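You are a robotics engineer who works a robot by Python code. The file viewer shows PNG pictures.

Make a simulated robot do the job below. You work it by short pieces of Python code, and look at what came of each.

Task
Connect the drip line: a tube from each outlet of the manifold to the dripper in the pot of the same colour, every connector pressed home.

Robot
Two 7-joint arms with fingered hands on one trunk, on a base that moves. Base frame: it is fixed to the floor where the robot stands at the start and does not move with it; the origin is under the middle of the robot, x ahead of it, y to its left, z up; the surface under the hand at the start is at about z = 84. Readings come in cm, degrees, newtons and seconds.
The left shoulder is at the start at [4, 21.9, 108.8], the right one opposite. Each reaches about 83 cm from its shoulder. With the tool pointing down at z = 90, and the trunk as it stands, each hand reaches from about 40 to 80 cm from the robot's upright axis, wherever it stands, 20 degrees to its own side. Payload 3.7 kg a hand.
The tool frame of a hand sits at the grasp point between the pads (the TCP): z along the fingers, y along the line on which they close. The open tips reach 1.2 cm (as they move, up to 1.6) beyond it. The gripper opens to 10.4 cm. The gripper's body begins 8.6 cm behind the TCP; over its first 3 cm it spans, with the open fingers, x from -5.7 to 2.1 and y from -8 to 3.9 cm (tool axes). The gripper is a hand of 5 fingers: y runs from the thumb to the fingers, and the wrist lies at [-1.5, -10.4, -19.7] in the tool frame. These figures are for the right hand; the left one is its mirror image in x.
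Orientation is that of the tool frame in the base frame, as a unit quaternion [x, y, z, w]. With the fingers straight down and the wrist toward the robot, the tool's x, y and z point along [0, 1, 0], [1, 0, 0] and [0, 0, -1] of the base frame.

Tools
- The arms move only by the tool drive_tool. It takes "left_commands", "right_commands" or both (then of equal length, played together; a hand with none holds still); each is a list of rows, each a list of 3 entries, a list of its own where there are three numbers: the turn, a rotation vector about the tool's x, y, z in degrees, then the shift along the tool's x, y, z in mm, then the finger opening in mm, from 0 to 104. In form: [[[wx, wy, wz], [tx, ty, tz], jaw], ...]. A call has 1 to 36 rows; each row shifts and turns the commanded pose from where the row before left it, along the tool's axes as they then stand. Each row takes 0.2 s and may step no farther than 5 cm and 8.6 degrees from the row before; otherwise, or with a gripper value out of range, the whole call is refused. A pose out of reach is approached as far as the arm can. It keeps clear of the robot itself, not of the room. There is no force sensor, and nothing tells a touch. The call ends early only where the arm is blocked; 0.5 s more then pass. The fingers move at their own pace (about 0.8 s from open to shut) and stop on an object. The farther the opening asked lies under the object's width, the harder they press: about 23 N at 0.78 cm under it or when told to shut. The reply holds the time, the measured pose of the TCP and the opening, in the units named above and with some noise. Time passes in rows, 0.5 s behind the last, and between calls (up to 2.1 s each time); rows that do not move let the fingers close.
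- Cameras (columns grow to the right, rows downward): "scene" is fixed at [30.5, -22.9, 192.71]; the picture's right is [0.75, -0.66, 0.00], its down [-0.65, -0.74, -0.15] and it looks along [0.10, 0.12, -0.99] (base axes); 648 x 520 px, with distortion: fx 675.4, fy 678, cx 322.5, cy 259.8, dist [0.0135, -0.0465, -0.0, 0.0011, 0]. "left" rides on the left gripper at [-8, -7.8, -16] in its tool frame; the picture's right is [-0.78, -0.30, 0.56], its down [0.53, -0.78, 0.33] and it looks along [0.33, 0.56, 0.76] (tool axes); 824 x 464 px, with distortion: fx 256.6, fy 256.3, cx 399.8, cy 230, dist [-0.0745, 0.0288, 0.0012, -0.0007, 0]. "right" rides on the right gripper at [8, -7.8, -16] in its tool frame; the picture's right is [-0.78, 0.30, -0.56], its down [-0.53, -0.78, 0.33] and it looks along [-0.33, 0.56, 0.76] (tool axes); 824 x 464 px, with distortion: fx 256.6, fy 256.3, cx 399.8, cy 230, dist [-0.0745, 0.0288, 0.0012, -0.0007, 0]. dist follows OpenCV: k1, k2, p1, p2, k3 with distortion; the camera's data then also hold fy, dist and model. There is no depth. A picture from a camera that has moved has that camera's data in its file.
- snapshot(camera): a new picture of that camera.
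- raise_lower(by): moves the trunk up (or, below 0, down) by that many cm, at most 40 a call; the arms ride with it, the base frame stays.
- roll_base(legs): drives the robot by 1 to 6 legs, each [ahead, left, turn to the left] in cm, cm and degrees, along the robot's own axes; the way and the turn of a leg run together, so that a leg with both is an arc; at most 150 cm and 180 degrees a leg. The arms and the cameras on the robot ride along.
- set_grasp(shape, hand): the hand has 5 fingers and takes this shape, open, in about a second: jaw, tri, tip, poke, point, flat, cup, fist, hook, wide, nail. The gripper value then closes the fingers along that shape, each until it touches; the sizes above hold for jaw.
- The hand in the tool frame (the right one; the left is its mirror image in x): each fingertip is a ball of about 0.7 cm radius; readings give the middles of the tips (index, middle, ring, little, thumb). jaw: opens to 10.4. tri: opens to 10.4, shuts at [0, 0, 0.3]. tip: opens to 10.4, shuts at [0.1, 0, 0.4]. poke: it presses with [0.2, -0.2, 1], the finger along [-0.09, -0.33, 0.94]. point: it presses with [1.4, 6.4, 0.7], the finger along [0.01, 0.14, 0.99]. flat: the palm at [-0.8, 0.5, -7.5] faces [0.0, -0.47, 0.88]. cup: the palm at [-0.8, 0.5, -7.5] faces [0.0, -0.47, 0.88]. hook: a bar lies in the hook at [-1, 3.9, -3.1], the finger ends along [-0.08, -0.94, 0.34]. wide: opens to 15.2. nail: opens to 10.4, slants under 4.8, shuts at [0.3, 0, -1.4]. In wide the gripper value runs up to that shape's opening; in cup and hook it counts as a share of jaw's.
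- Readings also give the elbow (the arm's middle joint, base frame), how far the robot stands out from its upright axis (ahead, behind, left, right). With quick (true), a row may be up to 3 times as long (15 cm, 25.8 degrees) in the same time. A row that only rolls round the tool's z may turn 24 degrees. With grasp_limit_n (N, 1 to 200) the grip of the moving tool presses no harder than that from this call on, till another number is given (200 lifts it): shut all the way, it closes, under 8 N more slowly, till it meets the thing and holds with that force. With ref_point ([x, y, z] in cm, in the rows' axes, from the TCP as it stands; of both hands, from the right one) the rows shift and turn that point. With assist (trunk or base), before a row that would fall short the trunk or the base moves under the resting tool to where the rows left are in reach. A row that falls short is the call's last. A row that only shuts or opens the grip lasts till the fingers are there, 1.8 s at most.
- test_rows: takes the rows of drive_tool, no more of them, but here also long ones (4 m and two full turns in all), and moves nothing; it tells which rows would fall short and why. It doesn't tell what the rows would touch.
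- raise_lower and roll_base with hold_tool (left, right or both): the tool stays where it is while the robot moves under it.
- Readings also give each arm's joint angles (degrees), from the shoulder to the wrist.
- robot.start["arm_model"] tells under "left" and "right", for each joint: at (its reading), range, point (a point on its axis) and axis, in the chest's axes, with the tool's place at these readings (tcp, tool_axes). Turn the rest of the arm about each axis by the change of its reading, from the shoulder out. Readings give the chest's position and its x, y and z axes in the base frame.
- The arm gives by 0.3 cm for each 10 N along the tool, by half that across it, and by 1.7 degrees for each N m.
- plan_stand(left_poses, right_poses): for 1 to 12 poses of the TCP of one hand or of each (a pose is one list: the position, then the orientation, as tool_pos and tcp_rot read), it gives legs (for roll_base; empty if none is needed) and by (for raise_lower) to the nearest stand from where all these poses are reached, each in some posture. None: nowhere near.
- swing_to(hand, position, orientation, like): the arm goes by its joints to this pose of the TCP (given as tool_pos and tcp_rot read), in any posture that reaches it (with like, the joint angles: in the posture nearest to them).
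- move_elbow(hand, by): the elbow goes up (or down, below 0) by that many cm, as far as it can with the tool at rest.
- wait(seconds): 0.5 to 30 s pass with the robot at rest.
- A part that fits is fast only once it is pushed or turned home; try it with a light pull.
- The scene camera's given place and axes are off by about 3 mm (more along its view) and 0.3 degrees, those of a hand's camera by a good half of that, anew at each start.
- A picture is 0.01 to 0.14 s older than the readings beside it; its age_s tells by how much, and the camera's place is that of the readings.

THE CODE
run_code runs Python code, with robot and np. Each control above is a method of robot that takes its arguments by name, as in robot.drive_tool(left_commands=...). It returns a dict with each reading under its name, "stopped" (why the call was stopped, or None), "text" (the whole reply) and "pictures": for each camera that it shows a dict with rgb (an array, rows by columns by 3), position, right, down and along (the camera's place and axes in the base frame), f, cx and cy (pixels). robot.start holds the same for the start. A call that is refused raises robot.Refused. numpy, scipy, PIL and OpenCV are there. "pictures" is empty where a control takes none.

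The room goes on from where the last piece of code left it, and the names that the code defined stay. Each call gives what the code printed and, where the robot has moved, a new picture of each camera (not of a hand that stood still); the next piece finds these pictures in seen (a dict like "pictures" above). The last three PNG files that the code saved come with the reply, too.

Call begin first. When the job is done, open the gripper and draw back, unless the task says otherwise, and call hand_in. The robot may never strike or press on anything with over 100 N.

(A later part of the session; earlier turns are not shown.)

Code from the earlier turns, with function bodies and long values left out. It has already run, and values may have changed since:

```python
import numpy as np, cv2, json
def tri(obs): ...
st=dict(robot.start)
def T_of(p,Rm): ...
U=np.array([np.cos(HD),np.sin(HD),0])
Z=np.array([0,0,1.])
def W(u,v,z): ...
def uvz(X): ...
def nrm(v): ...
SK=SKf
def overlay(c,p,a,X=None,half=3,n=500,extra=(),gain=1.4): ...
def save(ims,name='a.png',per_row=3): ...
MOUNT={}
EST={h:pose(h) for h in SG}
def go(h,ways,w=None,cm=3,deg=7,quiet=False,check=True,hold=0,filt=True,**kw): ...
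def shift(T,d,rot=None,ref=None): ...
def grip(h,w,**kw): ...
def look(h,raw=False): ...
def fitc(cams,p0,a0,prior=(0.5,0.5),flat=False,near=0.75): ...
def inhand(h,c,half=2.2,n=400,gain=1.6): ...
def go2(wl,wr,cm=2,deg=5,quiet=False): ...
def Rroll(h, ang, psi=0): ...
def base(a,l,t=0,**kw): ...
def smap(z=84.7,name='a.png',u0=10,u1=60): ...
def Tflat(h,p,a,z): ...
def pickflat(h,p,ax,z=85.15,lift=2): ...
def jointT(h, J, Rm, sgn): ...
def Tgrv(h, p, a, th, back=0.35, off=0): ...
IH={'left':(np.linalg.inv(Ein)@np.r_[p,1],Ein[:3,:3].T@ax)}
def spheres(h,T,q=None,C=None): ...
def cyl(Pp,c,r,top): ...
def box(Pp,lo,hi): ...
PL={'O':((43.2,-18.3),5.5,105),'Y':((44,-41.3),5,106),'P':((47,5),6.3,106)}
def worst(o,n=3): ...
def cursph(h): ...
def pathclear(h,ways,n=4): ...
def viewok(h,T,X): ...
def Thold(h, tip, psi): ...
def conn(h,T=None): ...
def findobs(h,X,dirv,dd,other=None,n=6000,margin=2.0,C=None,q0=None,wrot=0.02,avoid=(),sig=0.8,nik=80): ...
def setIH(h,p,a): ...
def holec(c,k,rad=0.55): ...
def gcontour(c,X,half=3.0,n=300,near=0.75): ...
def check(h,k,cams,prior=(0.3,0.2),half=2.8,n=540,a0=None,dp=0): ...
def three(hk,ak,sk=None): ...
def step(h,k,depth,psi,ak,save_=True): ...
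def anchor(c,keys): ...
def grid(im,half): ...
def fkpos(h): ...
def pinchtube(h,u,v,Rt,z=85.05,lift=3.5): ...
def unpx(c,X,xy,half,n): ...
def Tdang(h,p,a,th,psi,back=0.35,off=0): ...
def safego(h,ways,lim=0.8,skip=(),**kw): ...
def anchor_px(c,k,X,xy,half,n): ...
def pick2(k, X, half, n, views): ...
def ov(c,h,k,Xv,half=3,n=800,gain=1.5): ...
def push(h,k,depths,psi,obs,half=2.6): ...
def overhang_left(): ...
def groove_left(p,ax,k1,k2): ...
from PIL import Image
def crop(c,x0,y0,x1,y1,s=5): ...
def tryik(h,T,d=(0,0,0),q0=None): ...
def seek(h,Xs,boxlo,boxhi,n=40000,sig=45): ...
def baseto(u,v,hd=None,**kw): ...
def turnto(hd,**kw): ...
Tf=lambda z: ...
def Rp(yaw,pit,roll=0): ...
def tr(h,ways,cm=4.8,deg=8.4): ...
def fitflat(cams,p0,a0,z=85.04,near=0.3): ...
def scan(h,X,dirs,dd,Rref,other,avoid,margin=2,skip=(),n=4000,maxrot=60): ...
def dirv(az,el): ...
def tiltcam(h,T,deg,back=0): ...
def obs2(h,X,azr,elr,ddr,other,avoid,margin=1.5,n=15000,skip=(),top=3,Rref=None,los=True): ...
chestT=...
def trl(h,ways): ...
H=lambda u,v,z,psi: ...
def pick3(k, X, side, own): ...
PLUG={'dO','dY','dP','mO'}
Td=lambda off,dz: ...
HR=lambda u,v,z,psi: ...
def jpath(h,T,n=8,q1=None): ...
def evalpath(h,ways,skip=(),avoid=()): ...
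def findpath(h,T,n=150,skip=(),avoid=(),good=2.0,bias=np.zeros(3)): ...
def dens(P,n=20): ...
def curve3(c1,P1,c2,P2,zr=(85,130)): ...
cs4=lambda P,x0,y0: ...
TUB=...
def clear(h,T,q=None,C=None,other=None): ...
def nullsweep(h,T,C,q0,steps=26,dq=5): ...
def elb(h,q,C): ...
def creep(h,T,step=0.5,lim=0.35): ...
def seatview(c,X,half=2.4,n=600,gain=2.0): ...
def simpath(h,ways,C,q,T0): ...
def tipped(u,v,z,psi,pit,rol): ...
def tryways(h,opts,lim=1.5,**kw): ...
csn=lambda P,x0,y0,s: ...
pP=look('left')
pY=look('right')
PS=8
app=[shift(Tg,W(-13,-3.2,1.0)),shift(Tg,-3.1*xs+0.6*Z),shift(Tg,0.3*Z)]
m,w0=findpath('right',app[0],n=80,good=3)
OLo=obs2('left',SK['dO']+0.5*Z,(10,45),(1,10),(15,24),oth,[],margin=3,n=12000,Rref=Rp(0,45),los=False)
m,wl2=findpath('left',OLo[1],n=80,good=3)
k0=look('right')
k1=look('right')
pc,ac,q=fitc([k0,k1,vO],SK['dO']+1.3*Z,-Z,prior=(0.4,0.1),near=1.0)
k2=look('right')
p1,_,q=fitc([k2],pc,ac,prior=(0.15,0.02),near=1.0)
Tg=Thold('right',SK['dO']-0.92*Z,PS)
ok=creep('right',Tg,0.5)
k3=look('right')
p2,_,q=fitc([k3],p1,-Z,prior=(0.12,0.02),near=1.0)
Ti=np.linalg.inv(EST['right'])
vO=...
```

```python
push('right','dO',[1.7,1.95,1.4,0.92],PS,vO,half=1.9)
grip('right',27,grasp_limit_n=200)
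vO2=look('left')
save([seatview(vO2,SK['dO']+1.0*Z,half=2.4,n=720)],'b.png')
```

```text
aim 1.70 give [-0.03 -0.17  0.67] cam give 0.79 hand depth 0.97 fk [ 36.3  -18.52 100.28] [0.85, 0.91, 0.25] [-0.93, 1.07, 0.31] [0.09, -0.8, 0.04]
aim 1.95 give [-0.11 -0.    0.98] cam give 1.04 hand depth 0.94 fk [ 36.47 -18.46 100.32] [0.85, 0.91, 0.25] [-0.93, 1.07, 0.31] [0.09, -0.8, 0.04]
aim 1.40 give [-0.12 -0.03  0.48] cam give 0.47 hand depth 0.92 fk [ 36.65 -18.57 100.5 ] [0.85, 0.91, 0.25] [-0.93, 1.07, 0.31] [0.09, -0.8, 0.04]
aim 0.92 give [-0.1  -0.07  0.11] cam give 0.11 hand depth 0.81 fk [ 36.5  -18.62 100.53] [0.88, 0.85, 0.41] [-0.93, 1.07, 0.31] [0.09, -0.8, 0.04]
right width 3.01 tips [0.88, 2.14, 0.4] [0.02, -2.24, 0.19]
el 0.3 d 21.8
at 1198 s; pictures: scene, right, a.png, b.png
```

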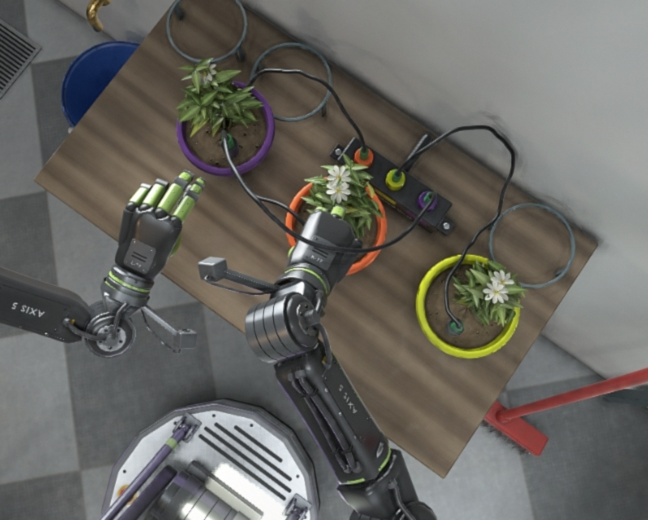

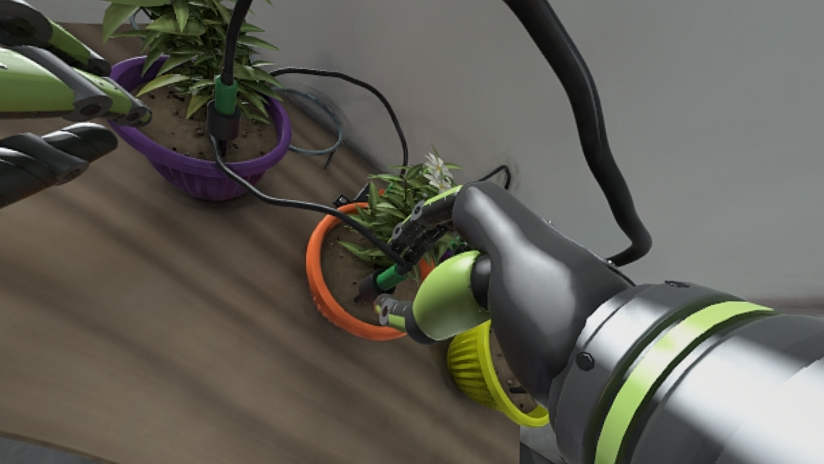

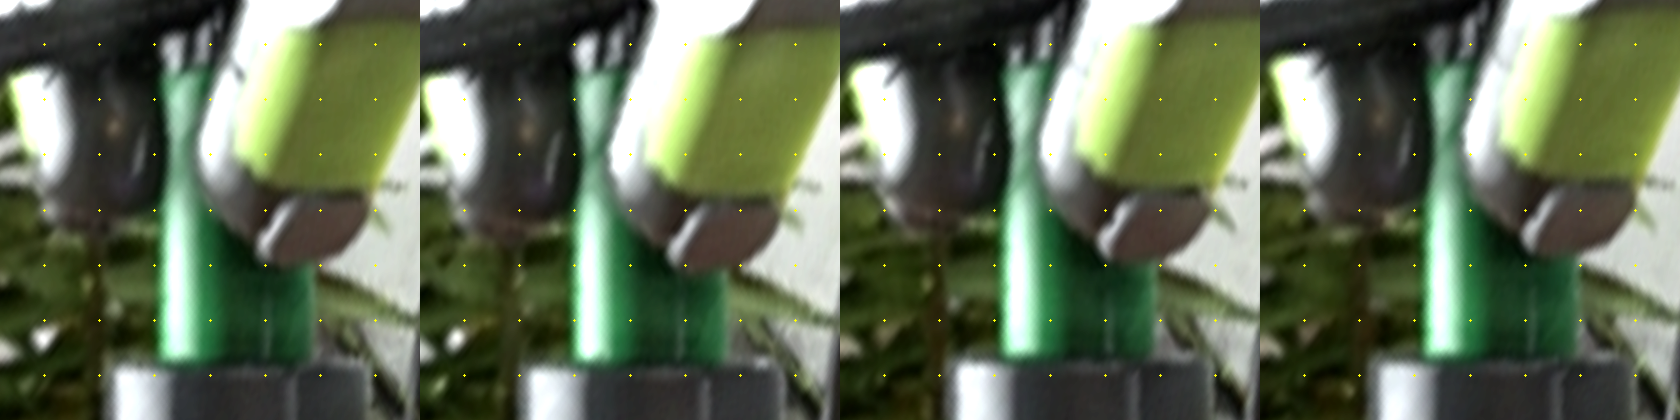

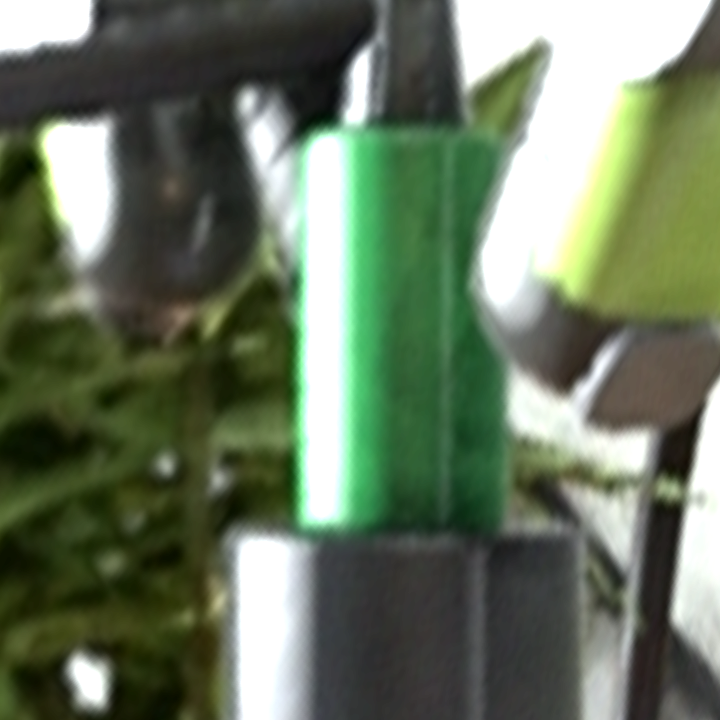

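```python
Tg=EST['right'].copy();xs=nrm(Tg[:3,0]*[1,1,0])
go('right',[shift(Tg,-3.1*xs+0.5*Z),shift(Tg,-3.1*xs+0.5*Z-5*U)],cm=0.8)
s1=look('scene')
go('right',[shift(Tg,W(-13,-3.2,1.0))],cm=1.5)
vO3=look('left')
save([seatview(vO3,SK['dO']+1.0*Z,half=2.4,n=600),seatview(pP,SK['dP']+1.0*Z,half=2.4,n=600),seatview(pY,SK['dY']+1.0*Z,half=2.4,n=600)],'b.png')
```

```text
meas-aim [-0.159 -0.176  0.064] right uvz [ 31.996 -21.692 100.84 ] w 2.89 q [59.5, 7.7, -57.7, 98.6, 22.0, -93.0, 56.8] elb [ 11.208 -51.273 106.43 ]
meas-aim [ 0.074 -0.132  0.084] right uvz [ 23.775 -21.781 101.36 ] w 2.89 q [66.2, 12.6, -70.5, 115.4, 28.5, -101.4, 75.3] elb [ 12.204 -54.086 109.06 ]
el 0.3 d 21.8
el -1.8 d 12.8
el -1.8 d 13.1
at 1202 s; pictures: scene, right, b.png
```

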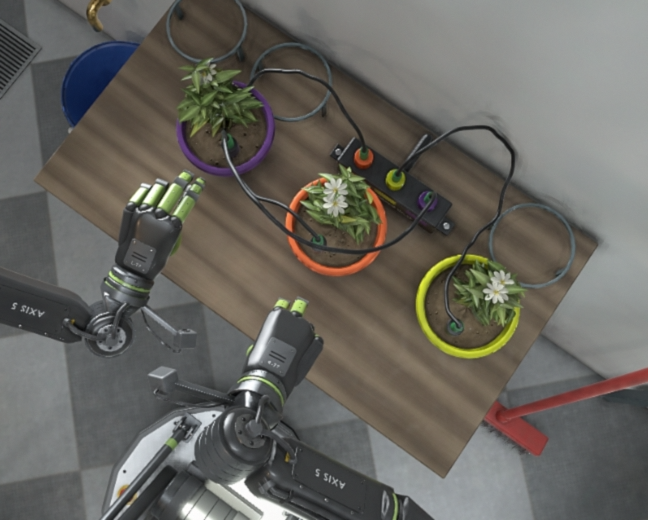

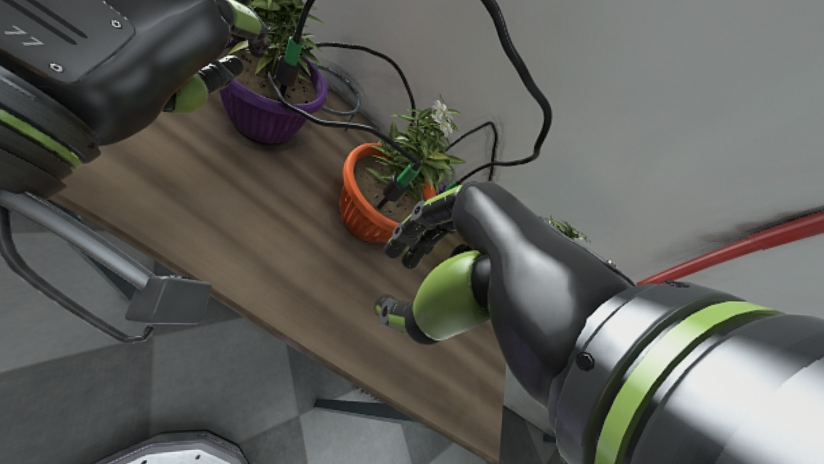

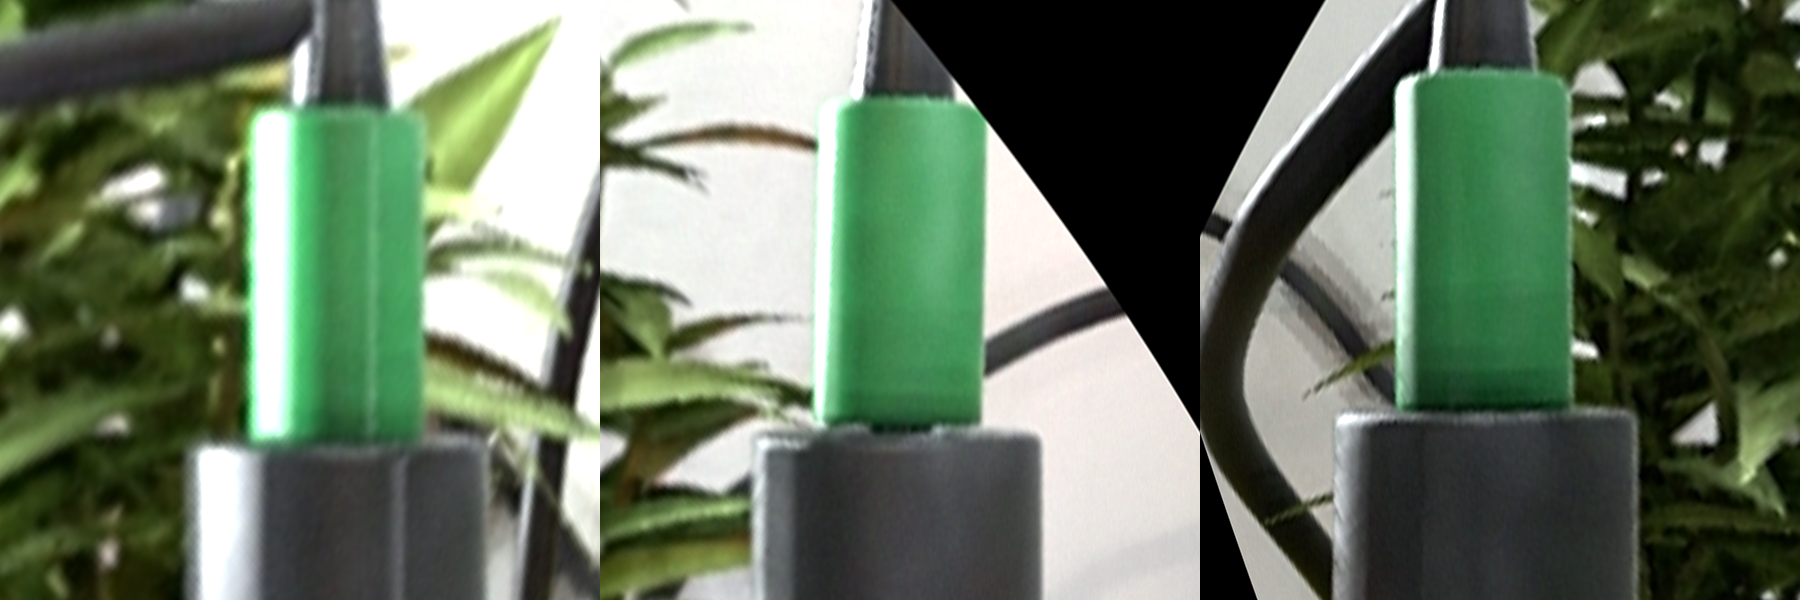

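```python
s_=look('scene');cl=look('left');r3=look('right')
Image.fromarray(crop(s_,150,30,350,270,5)).save('a.png');Image.fromarray(crop(cl,300,0,700,440,3)).save('b.png')
print(uvz(cl['position']),uvz(r3['position']))
```

```text
[ 16.604 -11.061  99.475] [ 13.053 -16.117 116.784]
at 1202 s; pictures: a.png, b.png
```

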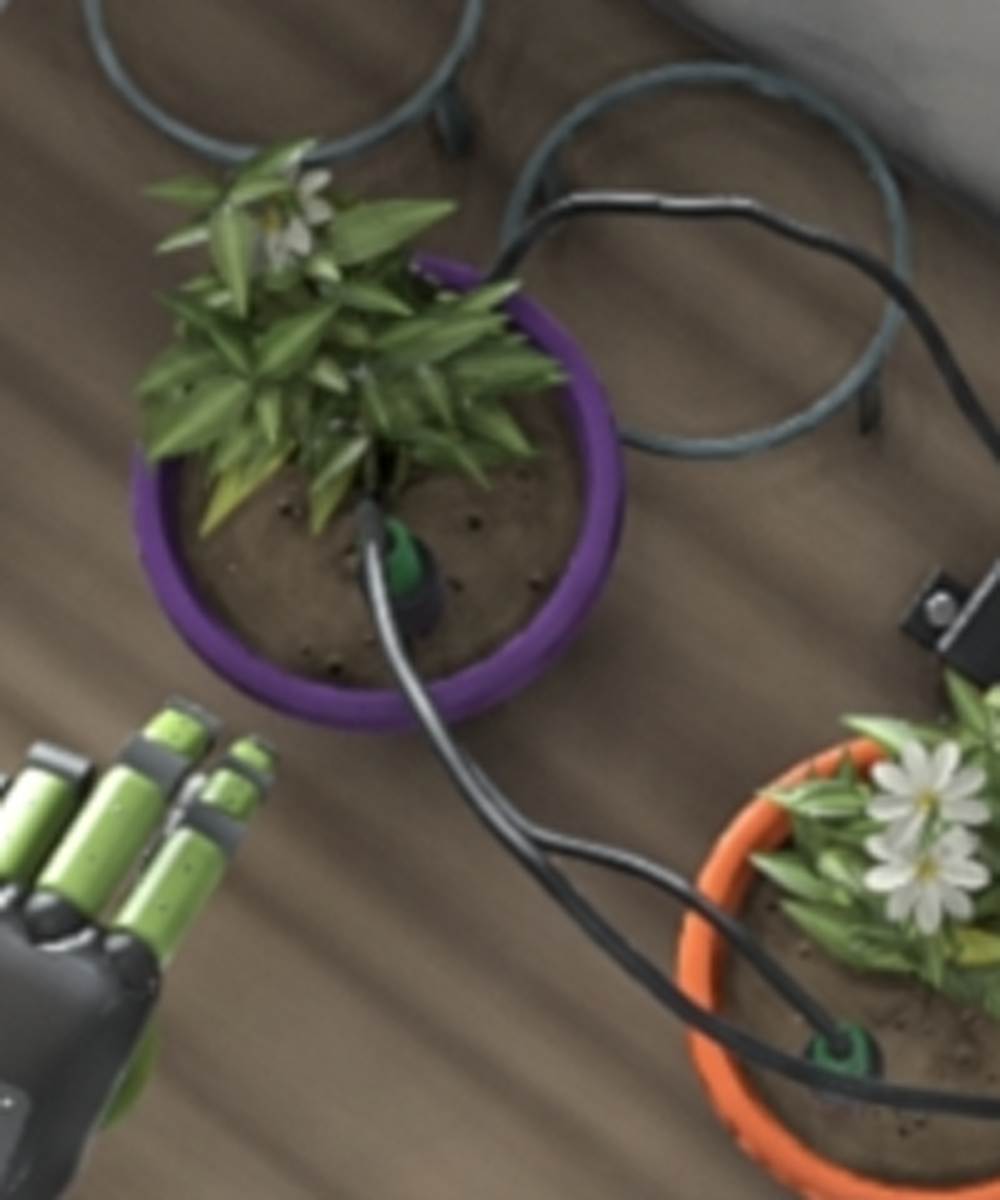

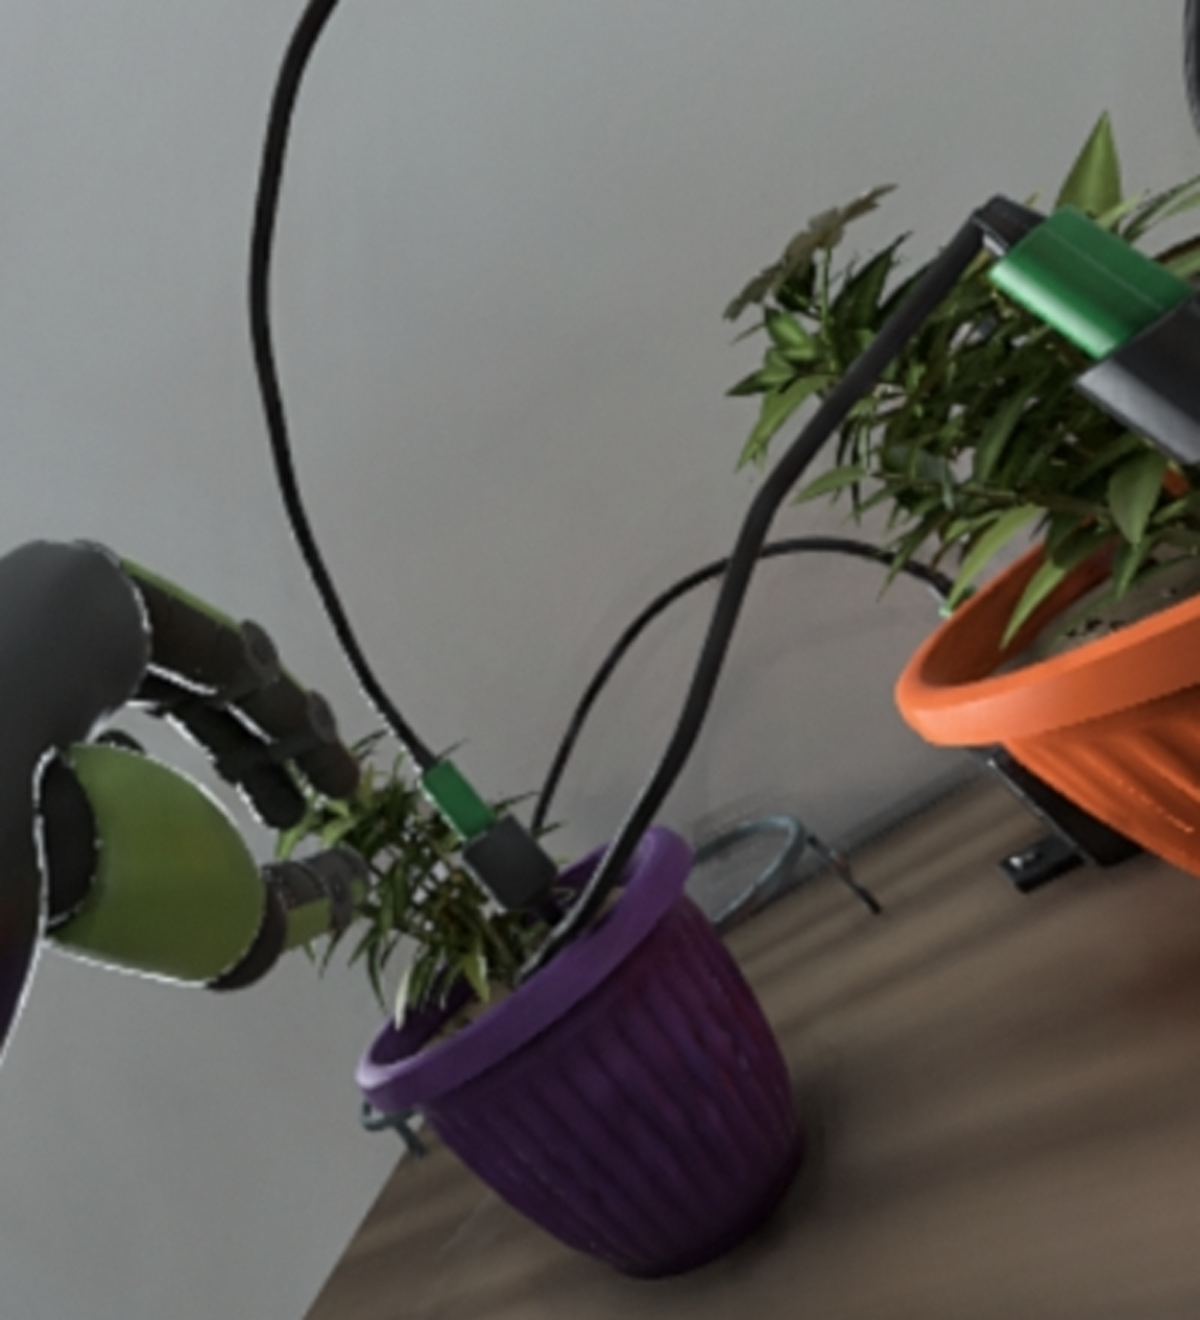

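```python
TL_=curve3(cl,csn([(430,762),(385,710),(345,630),(305,540),(275,430),(258,300),(265,190),(285,85),(320,5)],300,0,3),s_,csn([(392,530),(372,505),(372,560),(385,640),(425,720),(490,815),(560,890),(640,975),(730,1040),(830,1085)],150,30,5))
print(TL_[::4].round(1));print('flower',uvz(tri([(s_,csn([(275,222)],150,30,5)[0]),(pP,(465,57))])[0]))
PL['P']=((46,6),5.0,103.5)
C0=chestT();PLUG.discard('dP')
IH['left']=(np.array([0.16,0.2,0.6]),nrm(np.array([0.16,-0.06,0.985])))
TUB['tP2']=dens([tuple(x[:3]) for x in TL_[6::3]],3)
for psi in (10,25,40,55):
    T=Thold('left',SK['dP']-1.0*Z,psi);ok,m,q_=tryik('left',T);Pp,r=spheres('left',T)
    dt=np.linalg.norm(Pp[:,None]-np.vstack([TUB['tP2'],TUB['tP'][25:]])[None],axis=2).min(1)-r-0.35
    print(psi,ok,m,q_,worst(clear('left',T,q_,C0),4),'cam',dt[19].round(1),dt[20].round(1),uvz((T@MOUNT['left'])[:3,3]).round(0))
PLUG.add('dP')
```

```text
[[ 41.6   0.2 101.2   0. ]
 [ 41.4   0.1 102.8   0. ]
 [ 40.4  -0.6 104.4   0. ]
 [ 39.8  -1.3 106.3   0. ]
 [ 39.1  -2.3 108.1   0. ]
 [ 38.   -3.6 109.8   0. ]
 [ 37.1  -5.  111.4   0. ]
 [ 36.2  -6.8 112.9   0.1]
 [ 35.4  -8.5 114.    0.1]
 [ 34.8 -10.  114.7   0.1]
 [ 34.5 -11.4 115.3   0. ]
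 [ 34.2 -12.6 115.6   0.1]
 [ 33.9 -13.9 115.5   0.1]]
flower [ 46.016   6.448 105.268]
10 True 7.0 [ 117.   43. -140.   83.  110.  -23.   21.] [('plP', -0.7), ('dP', 0.7), ('tP', 0.7), ('tP2', 1.5)] cam 4.8 7.4 [ 31.  -3. 117.]
25 True 26.0 [ 105.   48. -121.   74.  123.  -36.  -12.] [('plP', -0.7), ('dP', 0.7), ('tP', 0.8), ('tP2', 1.4)] cam 7.0 8.9 [ 30.  -1. 117.]
40 True 7.0 [ 111.   39. -140.   62.  -16.   42.  128.] [('plP', -0.7), ('dP', 0.7), ('tP', 0.7), ('tP2', 1.1)] cam 8.9 10.3 [ 31.   2. 117.]
55 True 9.0 [ 105.   33. -138.   47.   -8.   60.  111.] [('plP', -0.7), ('tP', 0.6), ('dP', 0.7), ('tP2', 0.7)] cam 10.4 11.2 [ 31.   5. 117.]
at 1202 s; pictures: none, as the robot has not moved
```

```python
safego('left',[shift(EST['left'],W(-7,4,3))],lim=2)
m,wl2=findpath('left',H(26,8,106,25),n=100,good=3);print(m)
go('left',wl2,w=28)
safego('right',[T_of(W(20,-40,108),Rroll('right',10,10))],lim=2,w=10)
baseto(-20,-16)
C0=chestT();Tg=Thold('left',SK['dP']-1.0*Z,25);ok,m,q_=tryik('left',Tg);print(ok,m,q_);oth=spheres('left',Tg,q_,C0)
ORp=obs2('right',SK['dP']+0.3*Z,(-30,10),(0,5),(15,25),oth,[],margin=3,n=14000,Rref=Rp(0,45),los=False)
```

```text
True [('plugdP', 6.9), ('tP2', 6.9), ('tP', 7.1), ('potP', 7.2)] [  82.   71. -127.  133.  -52.  -88.  111.]
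meas-aim [-0.1   -0.086  0.028] left uvz [ 25.64    3.746 104.29 ] w 0.92 q [79.8, 72.2, -124.8, 133.5, -52.1, -87.0, 110.5] elb [ -6.581  24.638 118.22 ]
3.173584791002426
meas-aim [-0.133  0.068  0.005] left uvz [ 25.626   8.112 108.89 ] w 2.66 q [103.3, 81.0, -92.9, 103.3, 104.8, -59.4, -1.9] elb [-10.504  26.071 122.98 ]
True [('tP', 8.4), ('plugdO', 10.1), ('tO', 10.6), ('potO', 10.7)] [ 62.  48. -43. 133.  62. -96.  62.]
meas-aim [ 0.014 -0.008  0.05 ] right uvz [ 20.014 -40.008 108.05 ] w 1.08 q [61.9, 47.2, -43.3, 133.2, 61.7, -96.3, 62.2] elb [  3.929 -71.067 112.06 ]
chest [-19.986 -15.803 121.45 ] [-15.89, -20.47, 13.9]
True 47.0 [  93.   42. -100.   82.   90.  -41.   19.]
az 7 el 1 d 23 tcp [32.  -7.7 90.4] cam [18.2  3.  99.1] z [ 0.67 -0.03 -0.74] y [ 0.68 -0.36  0.64] [314. 114.] [('tO', 4.0), ('potO', 4.1), ('table', 4.1)] [ 46.  -3. -86.  82. -32. -98. 106.]
az 5 el 0 d 25 tcp [30.3 -9.6 92.6] cam [16.3  2.4 98.7] z [ 0.6  -0.24 -0.76] y [ 0.77 -0.07  0.63] [340. 101.] [('potO', 4.2), ('tO', 4.4), ('table', 6.2)] [  55.   -1.  -93.   90.  -20. -106.   88.]
az 6 el 1 d 23 tcp [29.9 -9.8 90.3] cam [17.5  2.6 99. ] z [ 0.64 -0.12 -0.76] y [ 0.66 -0.41  0.63] [277.  84.] [('table', 4.0), ('potO', 4.4), ('tO', 6.3)] [  47.   -3.  -89.   84.  -29. -108.  106.]
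1229 cands
at 1210 s; pictures: scene, right, left
```

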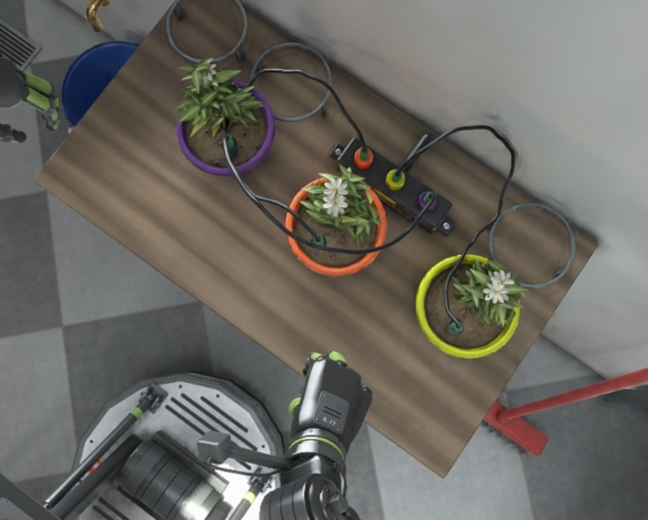

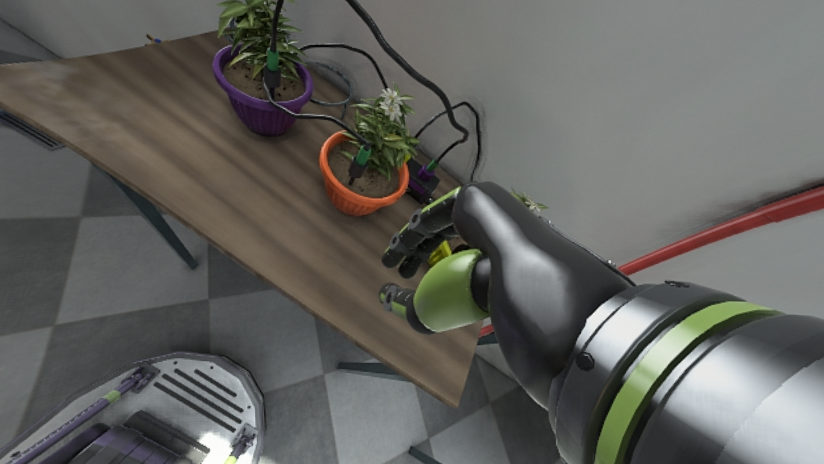

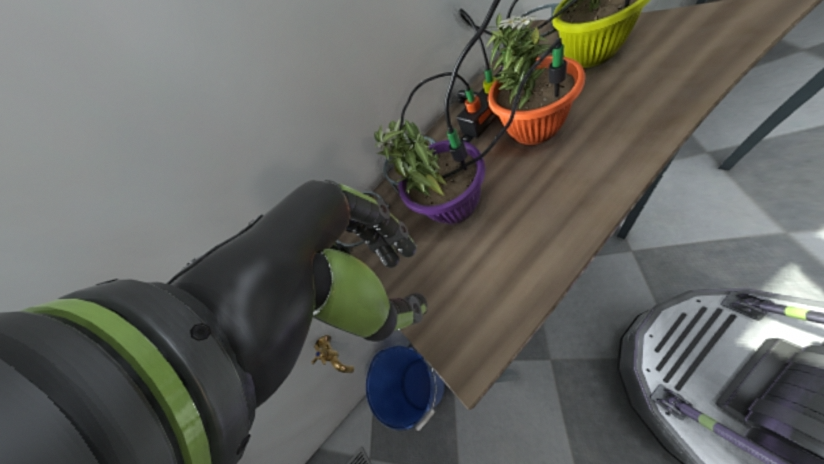

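```python
m,wr=findpath('right',shift(ORp[1],W(-3,0,0)),n=120,good=3);print(m)
if m>2.5: go('right',wr);safego('right',ORp[1],lim=3)
vP=look('right')
SK['dP']=W(41.1,0.25,98.3);PSP=25
Tg=Thold('left',SK['dP']-1.0*Z,PSP);xs=nrm(Tg[:3,0]*[1,1,0]);ys=nrm(Tg[:3,1]*[1,1,0]);print(uvz(xs),uvz(ys))
A0=shift(Tg,3.0*xs-7*ys+3.2*Z);A1=shift(Tg,2.9*xs+3.0*Z)
safego('left',[A0],lim=2);k0=look('left')
ok=creep('left',A1,1.0);print(ok);k1=look('left')
pc,ac,q=fitc([k0,k1,vP],SK['dP']+1.3*Z,-Z,prior=(0.4,0.1),near=1.0);print(uvz(pc),uvz(ac),q)
p1,_,q=fitc([k1],pc,ac,prior=(0.15,0.02),near=1.0);print(uvz(p1),q)
vP=look('right')
save([overlay(k1,p1,ac,half=3.5,n=600,gain=1.7),overlay(vP,p1,ac,half=3.5,n=600,gain=1.7)])
```

```text
3.6612010176573593
meas-aim [-0.128 -0.153  0.072] right uvz [27.22  -9.795 92.63 ] w 1.09 q [38.0, -1.9, -79.0, 95.2, -40.8, -102.1, 71.9] elb [  3.599 -35.008  96.93 ]
True [('potO', 4.2), ('tO', 4.4), ('table', 6.2), ('dO', 7.5)] [ 40.  -2. -77.  90. -39. -97.  73.]
meas-aim [-0.005 -0.004 -0.058] right uvz [30.343 -9.645 92.5  ] w 1.09 q [45.4, -1.5, -82.2, 90.2, -32.5, -100.9, 77.6] elb [  6.602 -35.312  99.3  ]
[0.431 0.902 0.   ] [ 0.906 -0.423  0.   ]
True [('plP', 1.7), ('tP', 3.3), ('tP2', 3.9), ('plugdP', 4.6)] [ 97.  56. -98.  94.  92. -46.  16.]
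Traceback (most recent call last):
  File "code289", line 7, in <module>
    safego('left',[A0],lim=2);k0=look('left')
    ~~~~~~^^^^^^^^^^^^^^^^^^^
  File "code85", line 4, in safego
    if w_[0][1]<lim: raise Short('model says no')
                     ^^^^^^^^^^^^^^^^^^^^^^^^^^^^
Short: model says no
at 1215 s; pictures: scene, right
```

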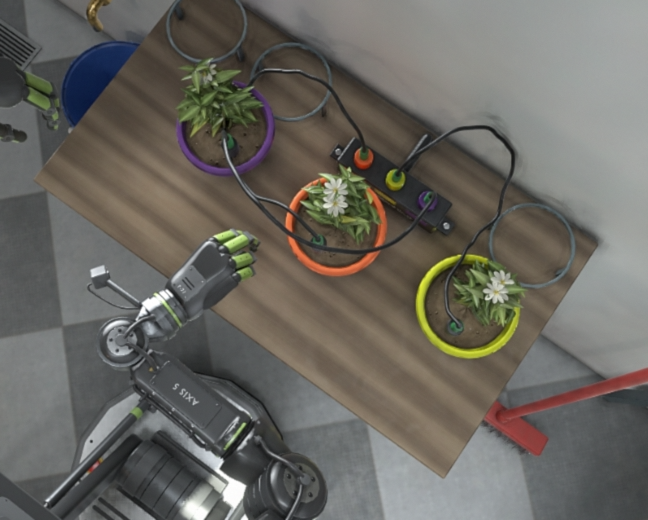

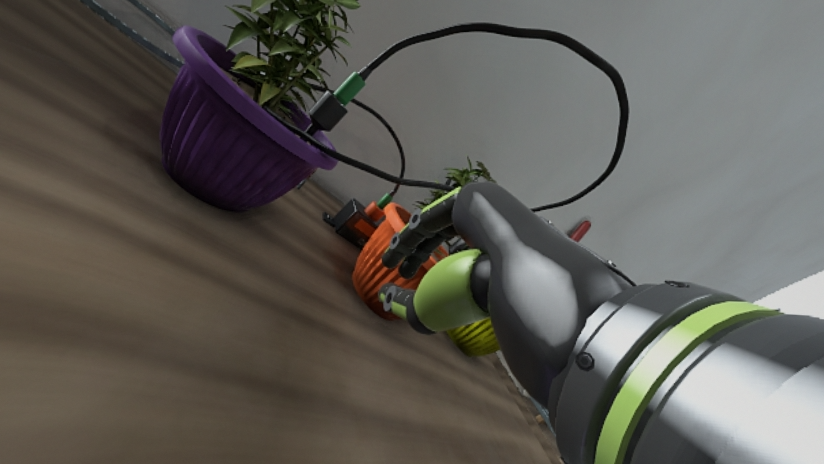

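```python
safego('left',[A0],lim=1.2);k0=look('left')
ok=creep('left',A1,1.0);print(ok);k1=look('left')
pc,ac,q=fitc([k0,k1,vP],SK['dP']+1.3*Z,-Z,prior=(0.4,0.1),near=1.0);print(uvz(pc),uvz(ac),q)
p1,_,q=fitc([k1],pc,ac,prior=(0.15,0.02),near=1.0);print(uvz(p1),q)
vP=look('right')
save([overlay(k1,p1,ac,half=3.5,n=600,gain=1.7),overlay(vP,p1,ac,half=3.5,n=600,gain=1.7)])
```

```text
True [('plP', 1.7), ('tP', 3.3), ('tP2', 3.9), ('plugdP', 4.6)] [ 97.  56. -98.  94.  92. -46.  16.]
meas-aim [-0.019 -0.059  0.085] left uvz [ 35.791   5.9   103.47 ] w 2.66 q [94.4, 56.3, -95.7, 94.9, 90.2, -46.5, 16.9] elb [  2.713  31.372 123.4  ]
True
[41.195  0.291 99.791] [-0.04   0.047 -0.998] [0.044, 0.023, 0.054]
[41.211  0.304 99.808] [0.022]
at 1222 s; pictures: scene, left, a.png
```

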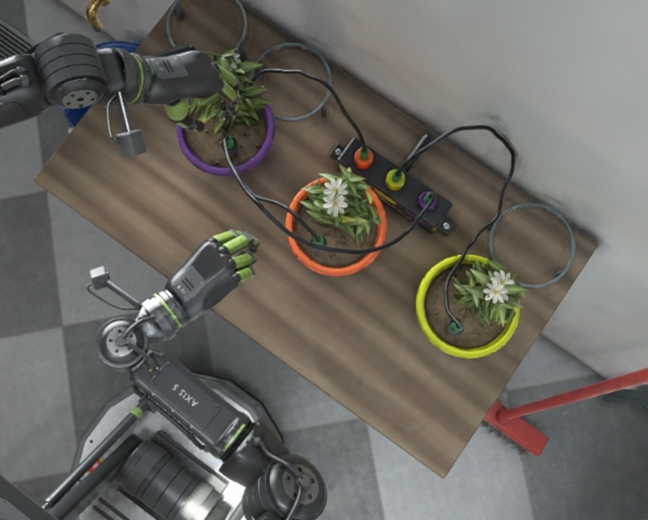

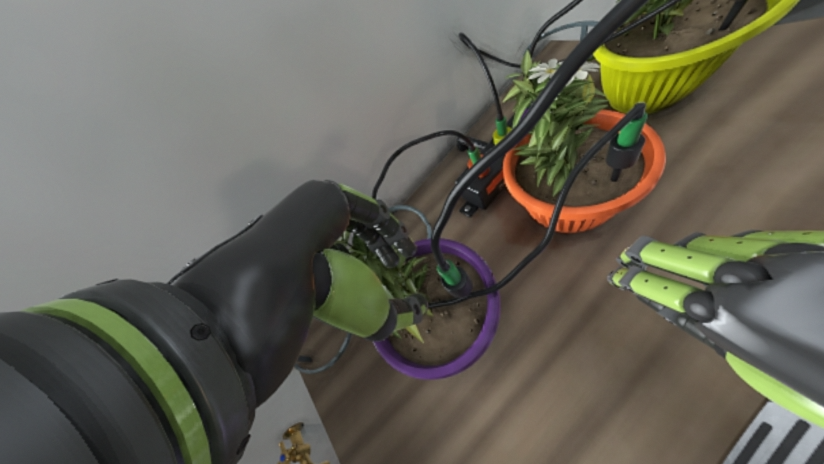

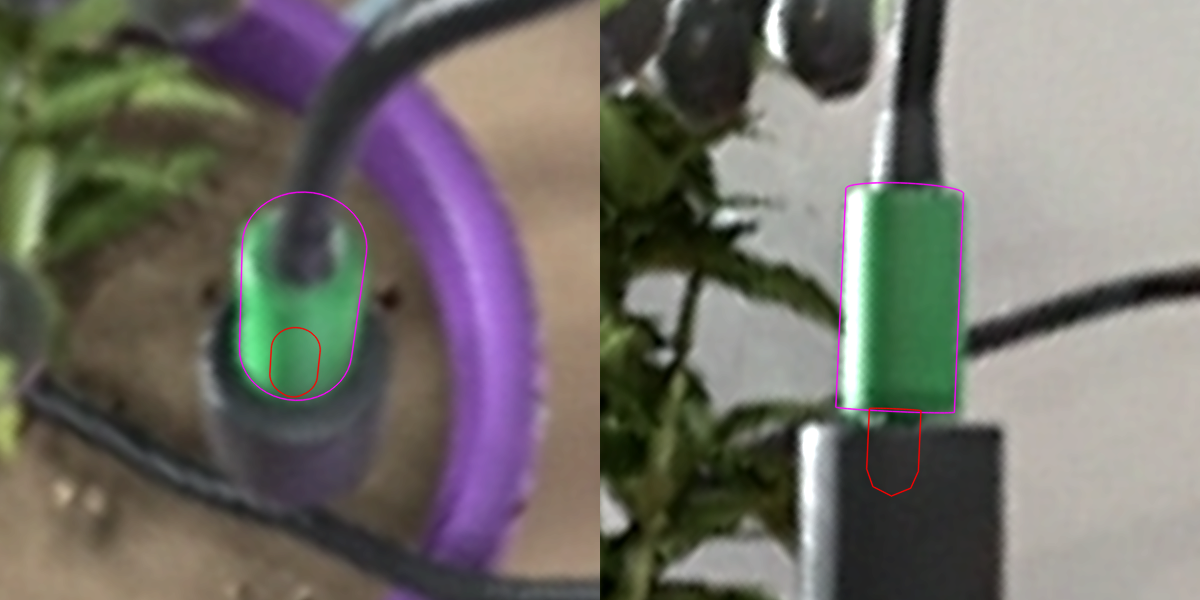

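```python
SK['dP']=W(41.15,0.3,98.38)
Tg=Thold('left',SK['dP']-0.92*Z,PSP)
ok=creep('left',shift(Tg,0.7*xs+1.8*Z),0.6) and creep('left',Tg,0.5);print(ok)
k3=look('left');p2,_,q=fitc([k3],p1,-Z,prior=(0.12,0.02),near=1.0);Ti=np.linalg.inv(EST['left']);ph=(Ti@np.r_[p2,1])[:3];print(uvz(p2),ph,q)
if ok and abs(ph[0]-0.16)<0.15 and abs(ph[1]-0.2)<0.2:
    grip('left',17);grip('left',0,grasp_limit_n=10);print(st['left_fingertips'])
k4=look('left');vP=look('right')
save([overlay(k3,p2,-Z,half=3,n=560,gain=1.7),overlay(k4,None,None,X=SK['dP']+1.2*Z,half=3,n=560,gain=1.7),grid(overlay(vP,None,None,X=SK['dP']+1.2*Z,half=3,n=560,gain=1.7),3)],per_row=3)
```

```text
True
[40.941  0.263 99.671] [0.049 0.023 0.677] [0.018]
left width 1.75 tips [-0.91, 1.55, 0.31] [0.0, -1.62, 0.34]
left width 0.83 tips [-0.94, 0.78, 0.26] [0.03, -0.98, 0.14]
[[-0.94, 0.78, 0.26], [0.85, 1.12, 0.44], [2.37, -0.64, -6.08], [3.53, -0.82, -6.63], [0.03, -0.98, 0.14]]
at 1230 s; pictures: scene, left, a.png
```

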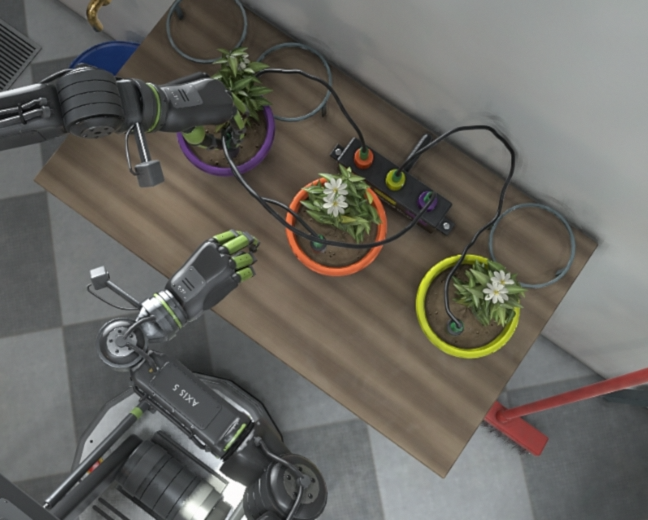

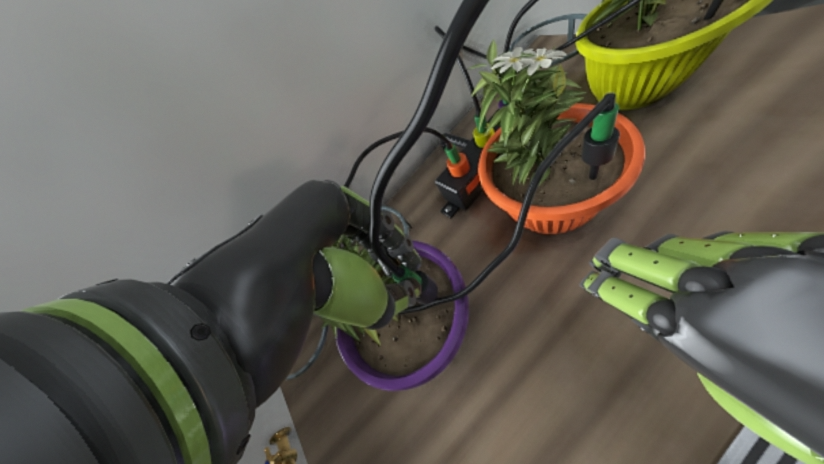

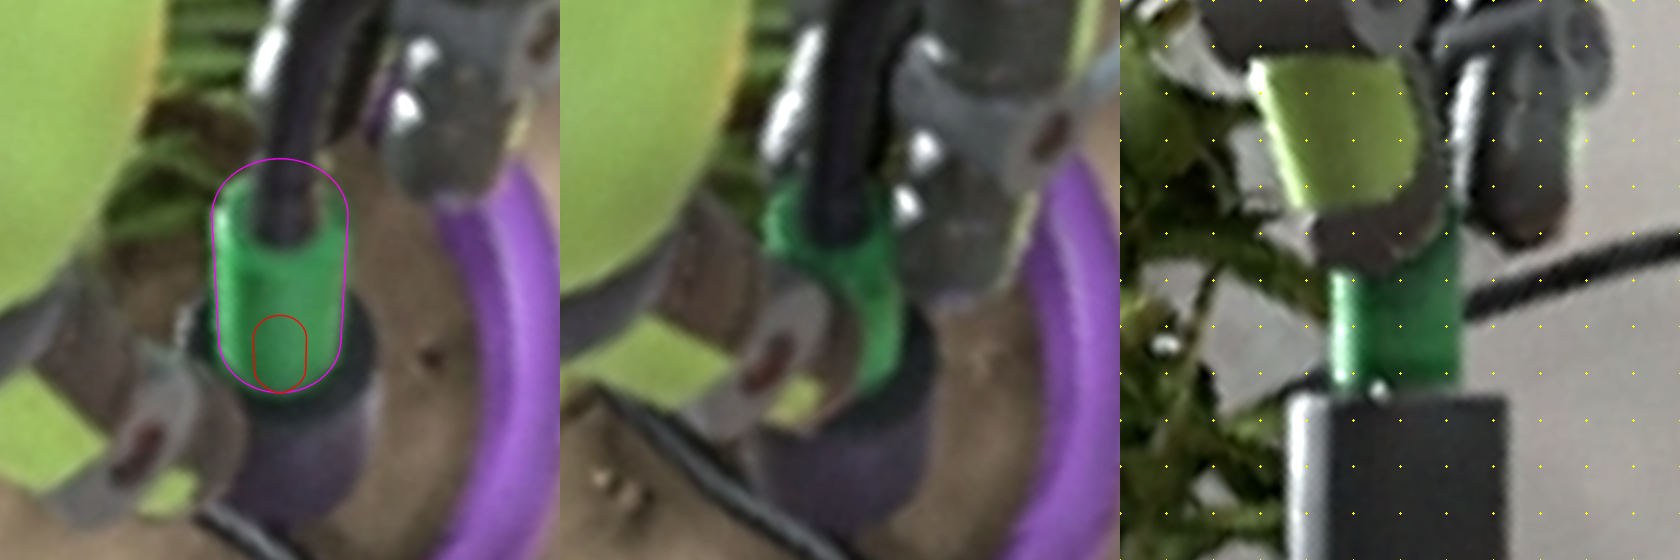

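```python
grip('left',20,grasp_limit_n=10)
SK['dP']=SK['dP']+0.12*xs-0.05*ys
go('left',Thold('left',SK['dP']-1.05*Z,PSP),cm=0.3,filt=False,quiet=True,check=False)
grip('left',0,grasp_limit_n=10);f=st['left_fingertips'];print(f)
if abs(f[0][1]-f[1][1])<0.3:
    grip('left',0,grasp_limit_n=17)
    push('left','dP',[1.3,1.6,1.85,2.0,1.1],PSP,vP,half=1.9)
```

```text
left width 1.82 tips [-0.91, 1.43, 0.35] [0.01, -1.54, 0.22]
left width 0.77 tips [-0.97, 1.3, 0.41] [-0.01, -0.99, 0.3]
[[-0.97, 1.3, 0.41], [0.84, 1.33, 0.42], [2.51, -0.67, -5.46], [3.59, -0.8, -6.19], [-0.01, -0.99, 0.3]]
left width 0.88 tips [-0.85, 1.04, 0.41] [0.03, -0.72, 0.19]
aim 1.30 give [ 0.04 -0.16  0.16] cam give 0.13 hand depth 1.16 fk [ 40.75   0.42 100.24] [-0.95, 1.01, 0.34] [0.97, 1.32, 0.37] [0.03, -0.72, 0.19]
aim 1.60 give [ 0.05 -0.13  0.42] cam give 0.41 hand depth 1.19 fk [ 40.79   0.52 100.19] [-0.9, 1.04, 0.36] [0.97, 1.32, 0.37] [0.03, -0.72, 0.19]
aim 1.85 give [ 0.08 -0.05  0.55] cam give 0.62 hand depth 1.27 fk [ 40.82   0.58 100.15] [-0.9, 1.04, 0.36] [0.97, 1.32, 0.37] [0.03, -0.72, 0.19]
aim 2.00 give [ 0.08 -0.09  0.67] cam give 0.66 hand depth 1.34 fk [ 40.81   0.45 100.07] [-0.9, 1.04, 0.36] [0.97, 1.32, 0.37] [0.03, -0.72, 0.19]
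aim 1.10 give [-0.   -0.03 -0.07] cam give -0.00 hand depth 1.14 fk [ 40.78   0.5  100.21] [-0.88, 0.91, 0.27] [0.97, 1.32, 0.37] [0.03, -0.72, 0.19]
at 1238 s; pictures: scene, left, a.png
```

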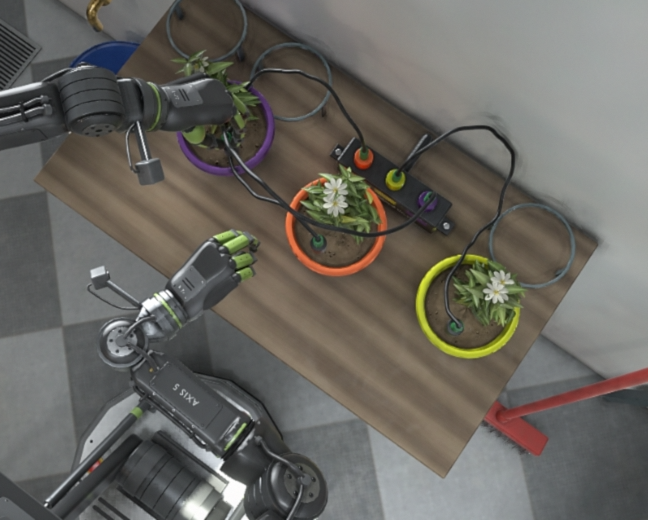

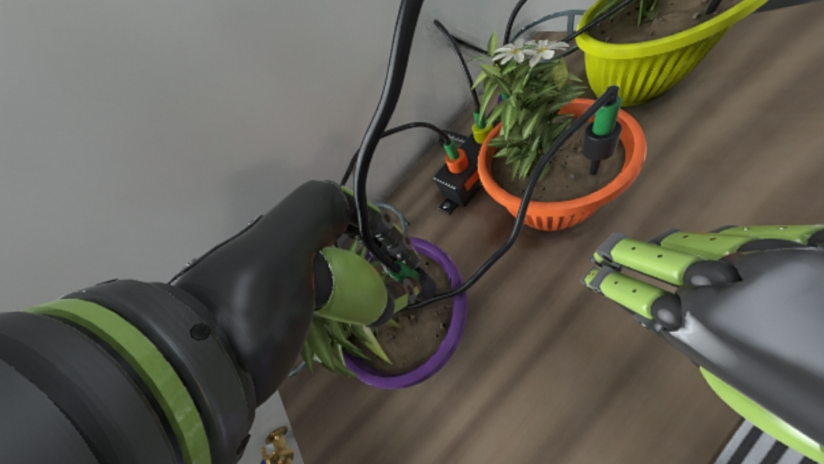

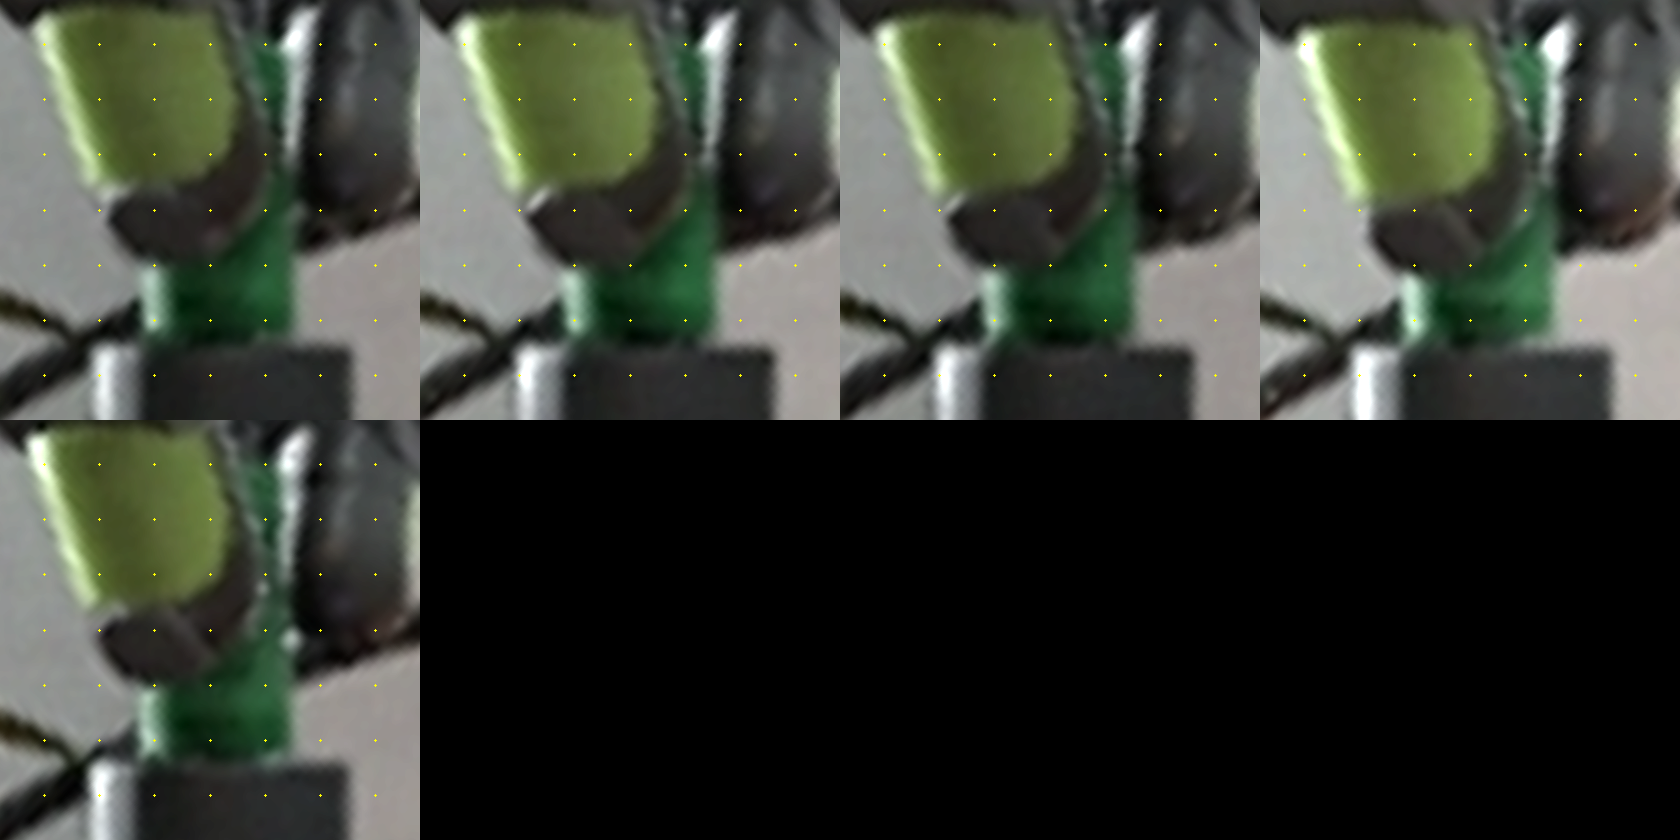

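```python
grip('left',0,grasp_limit_n=19)
push('left','dP',[1.9,2.15,2.35,1.2],PSP,vP,half=1.9)
```

```text
left width 0.78 tips [-0.89, 1.01, 0.28] [0.03, -0.72, 0.19]
aim 1.90 give [ 0.07 -0.16  0.63] cam give 0.47 hand depth 1.35 fk [ 40.95   0.48 100.1 ] [-0.83, 0.95, 0.32] [0.95, 1.22, 0.34] [0.03, -0.72, 0.19]
aim 2.15 give [ 0.06 -0.17  0.87] cam give 0.69 hand depth 1.37 fk [ 40.97   0.44 100.13] [-0.83, 0.95, 0.32] [0.95, 1.22, 0.34] [0.03, -0.72, 0.19]
aim 2.35 give [ 0.06 -0.17  1.06] cam give 0.99 hand depth 1.33 fk [ 40.84   0.38 100.04] [-0.83, 0.95, 0.32] [0.95, 1.22, 0.34] [0.03, -0.72, 0.19]
aim 1.20 give [-0.   -0.03 -0.  ] cam give -0.01 hand depth 1.21 fk [ 40.75   0.67 100.11] [-0.94, 0.9, 0.25] [0.92, 1.26, 0.43] [0.03, -0.72, 0.19]
at 1243 s; pictures: scene, a.png
```

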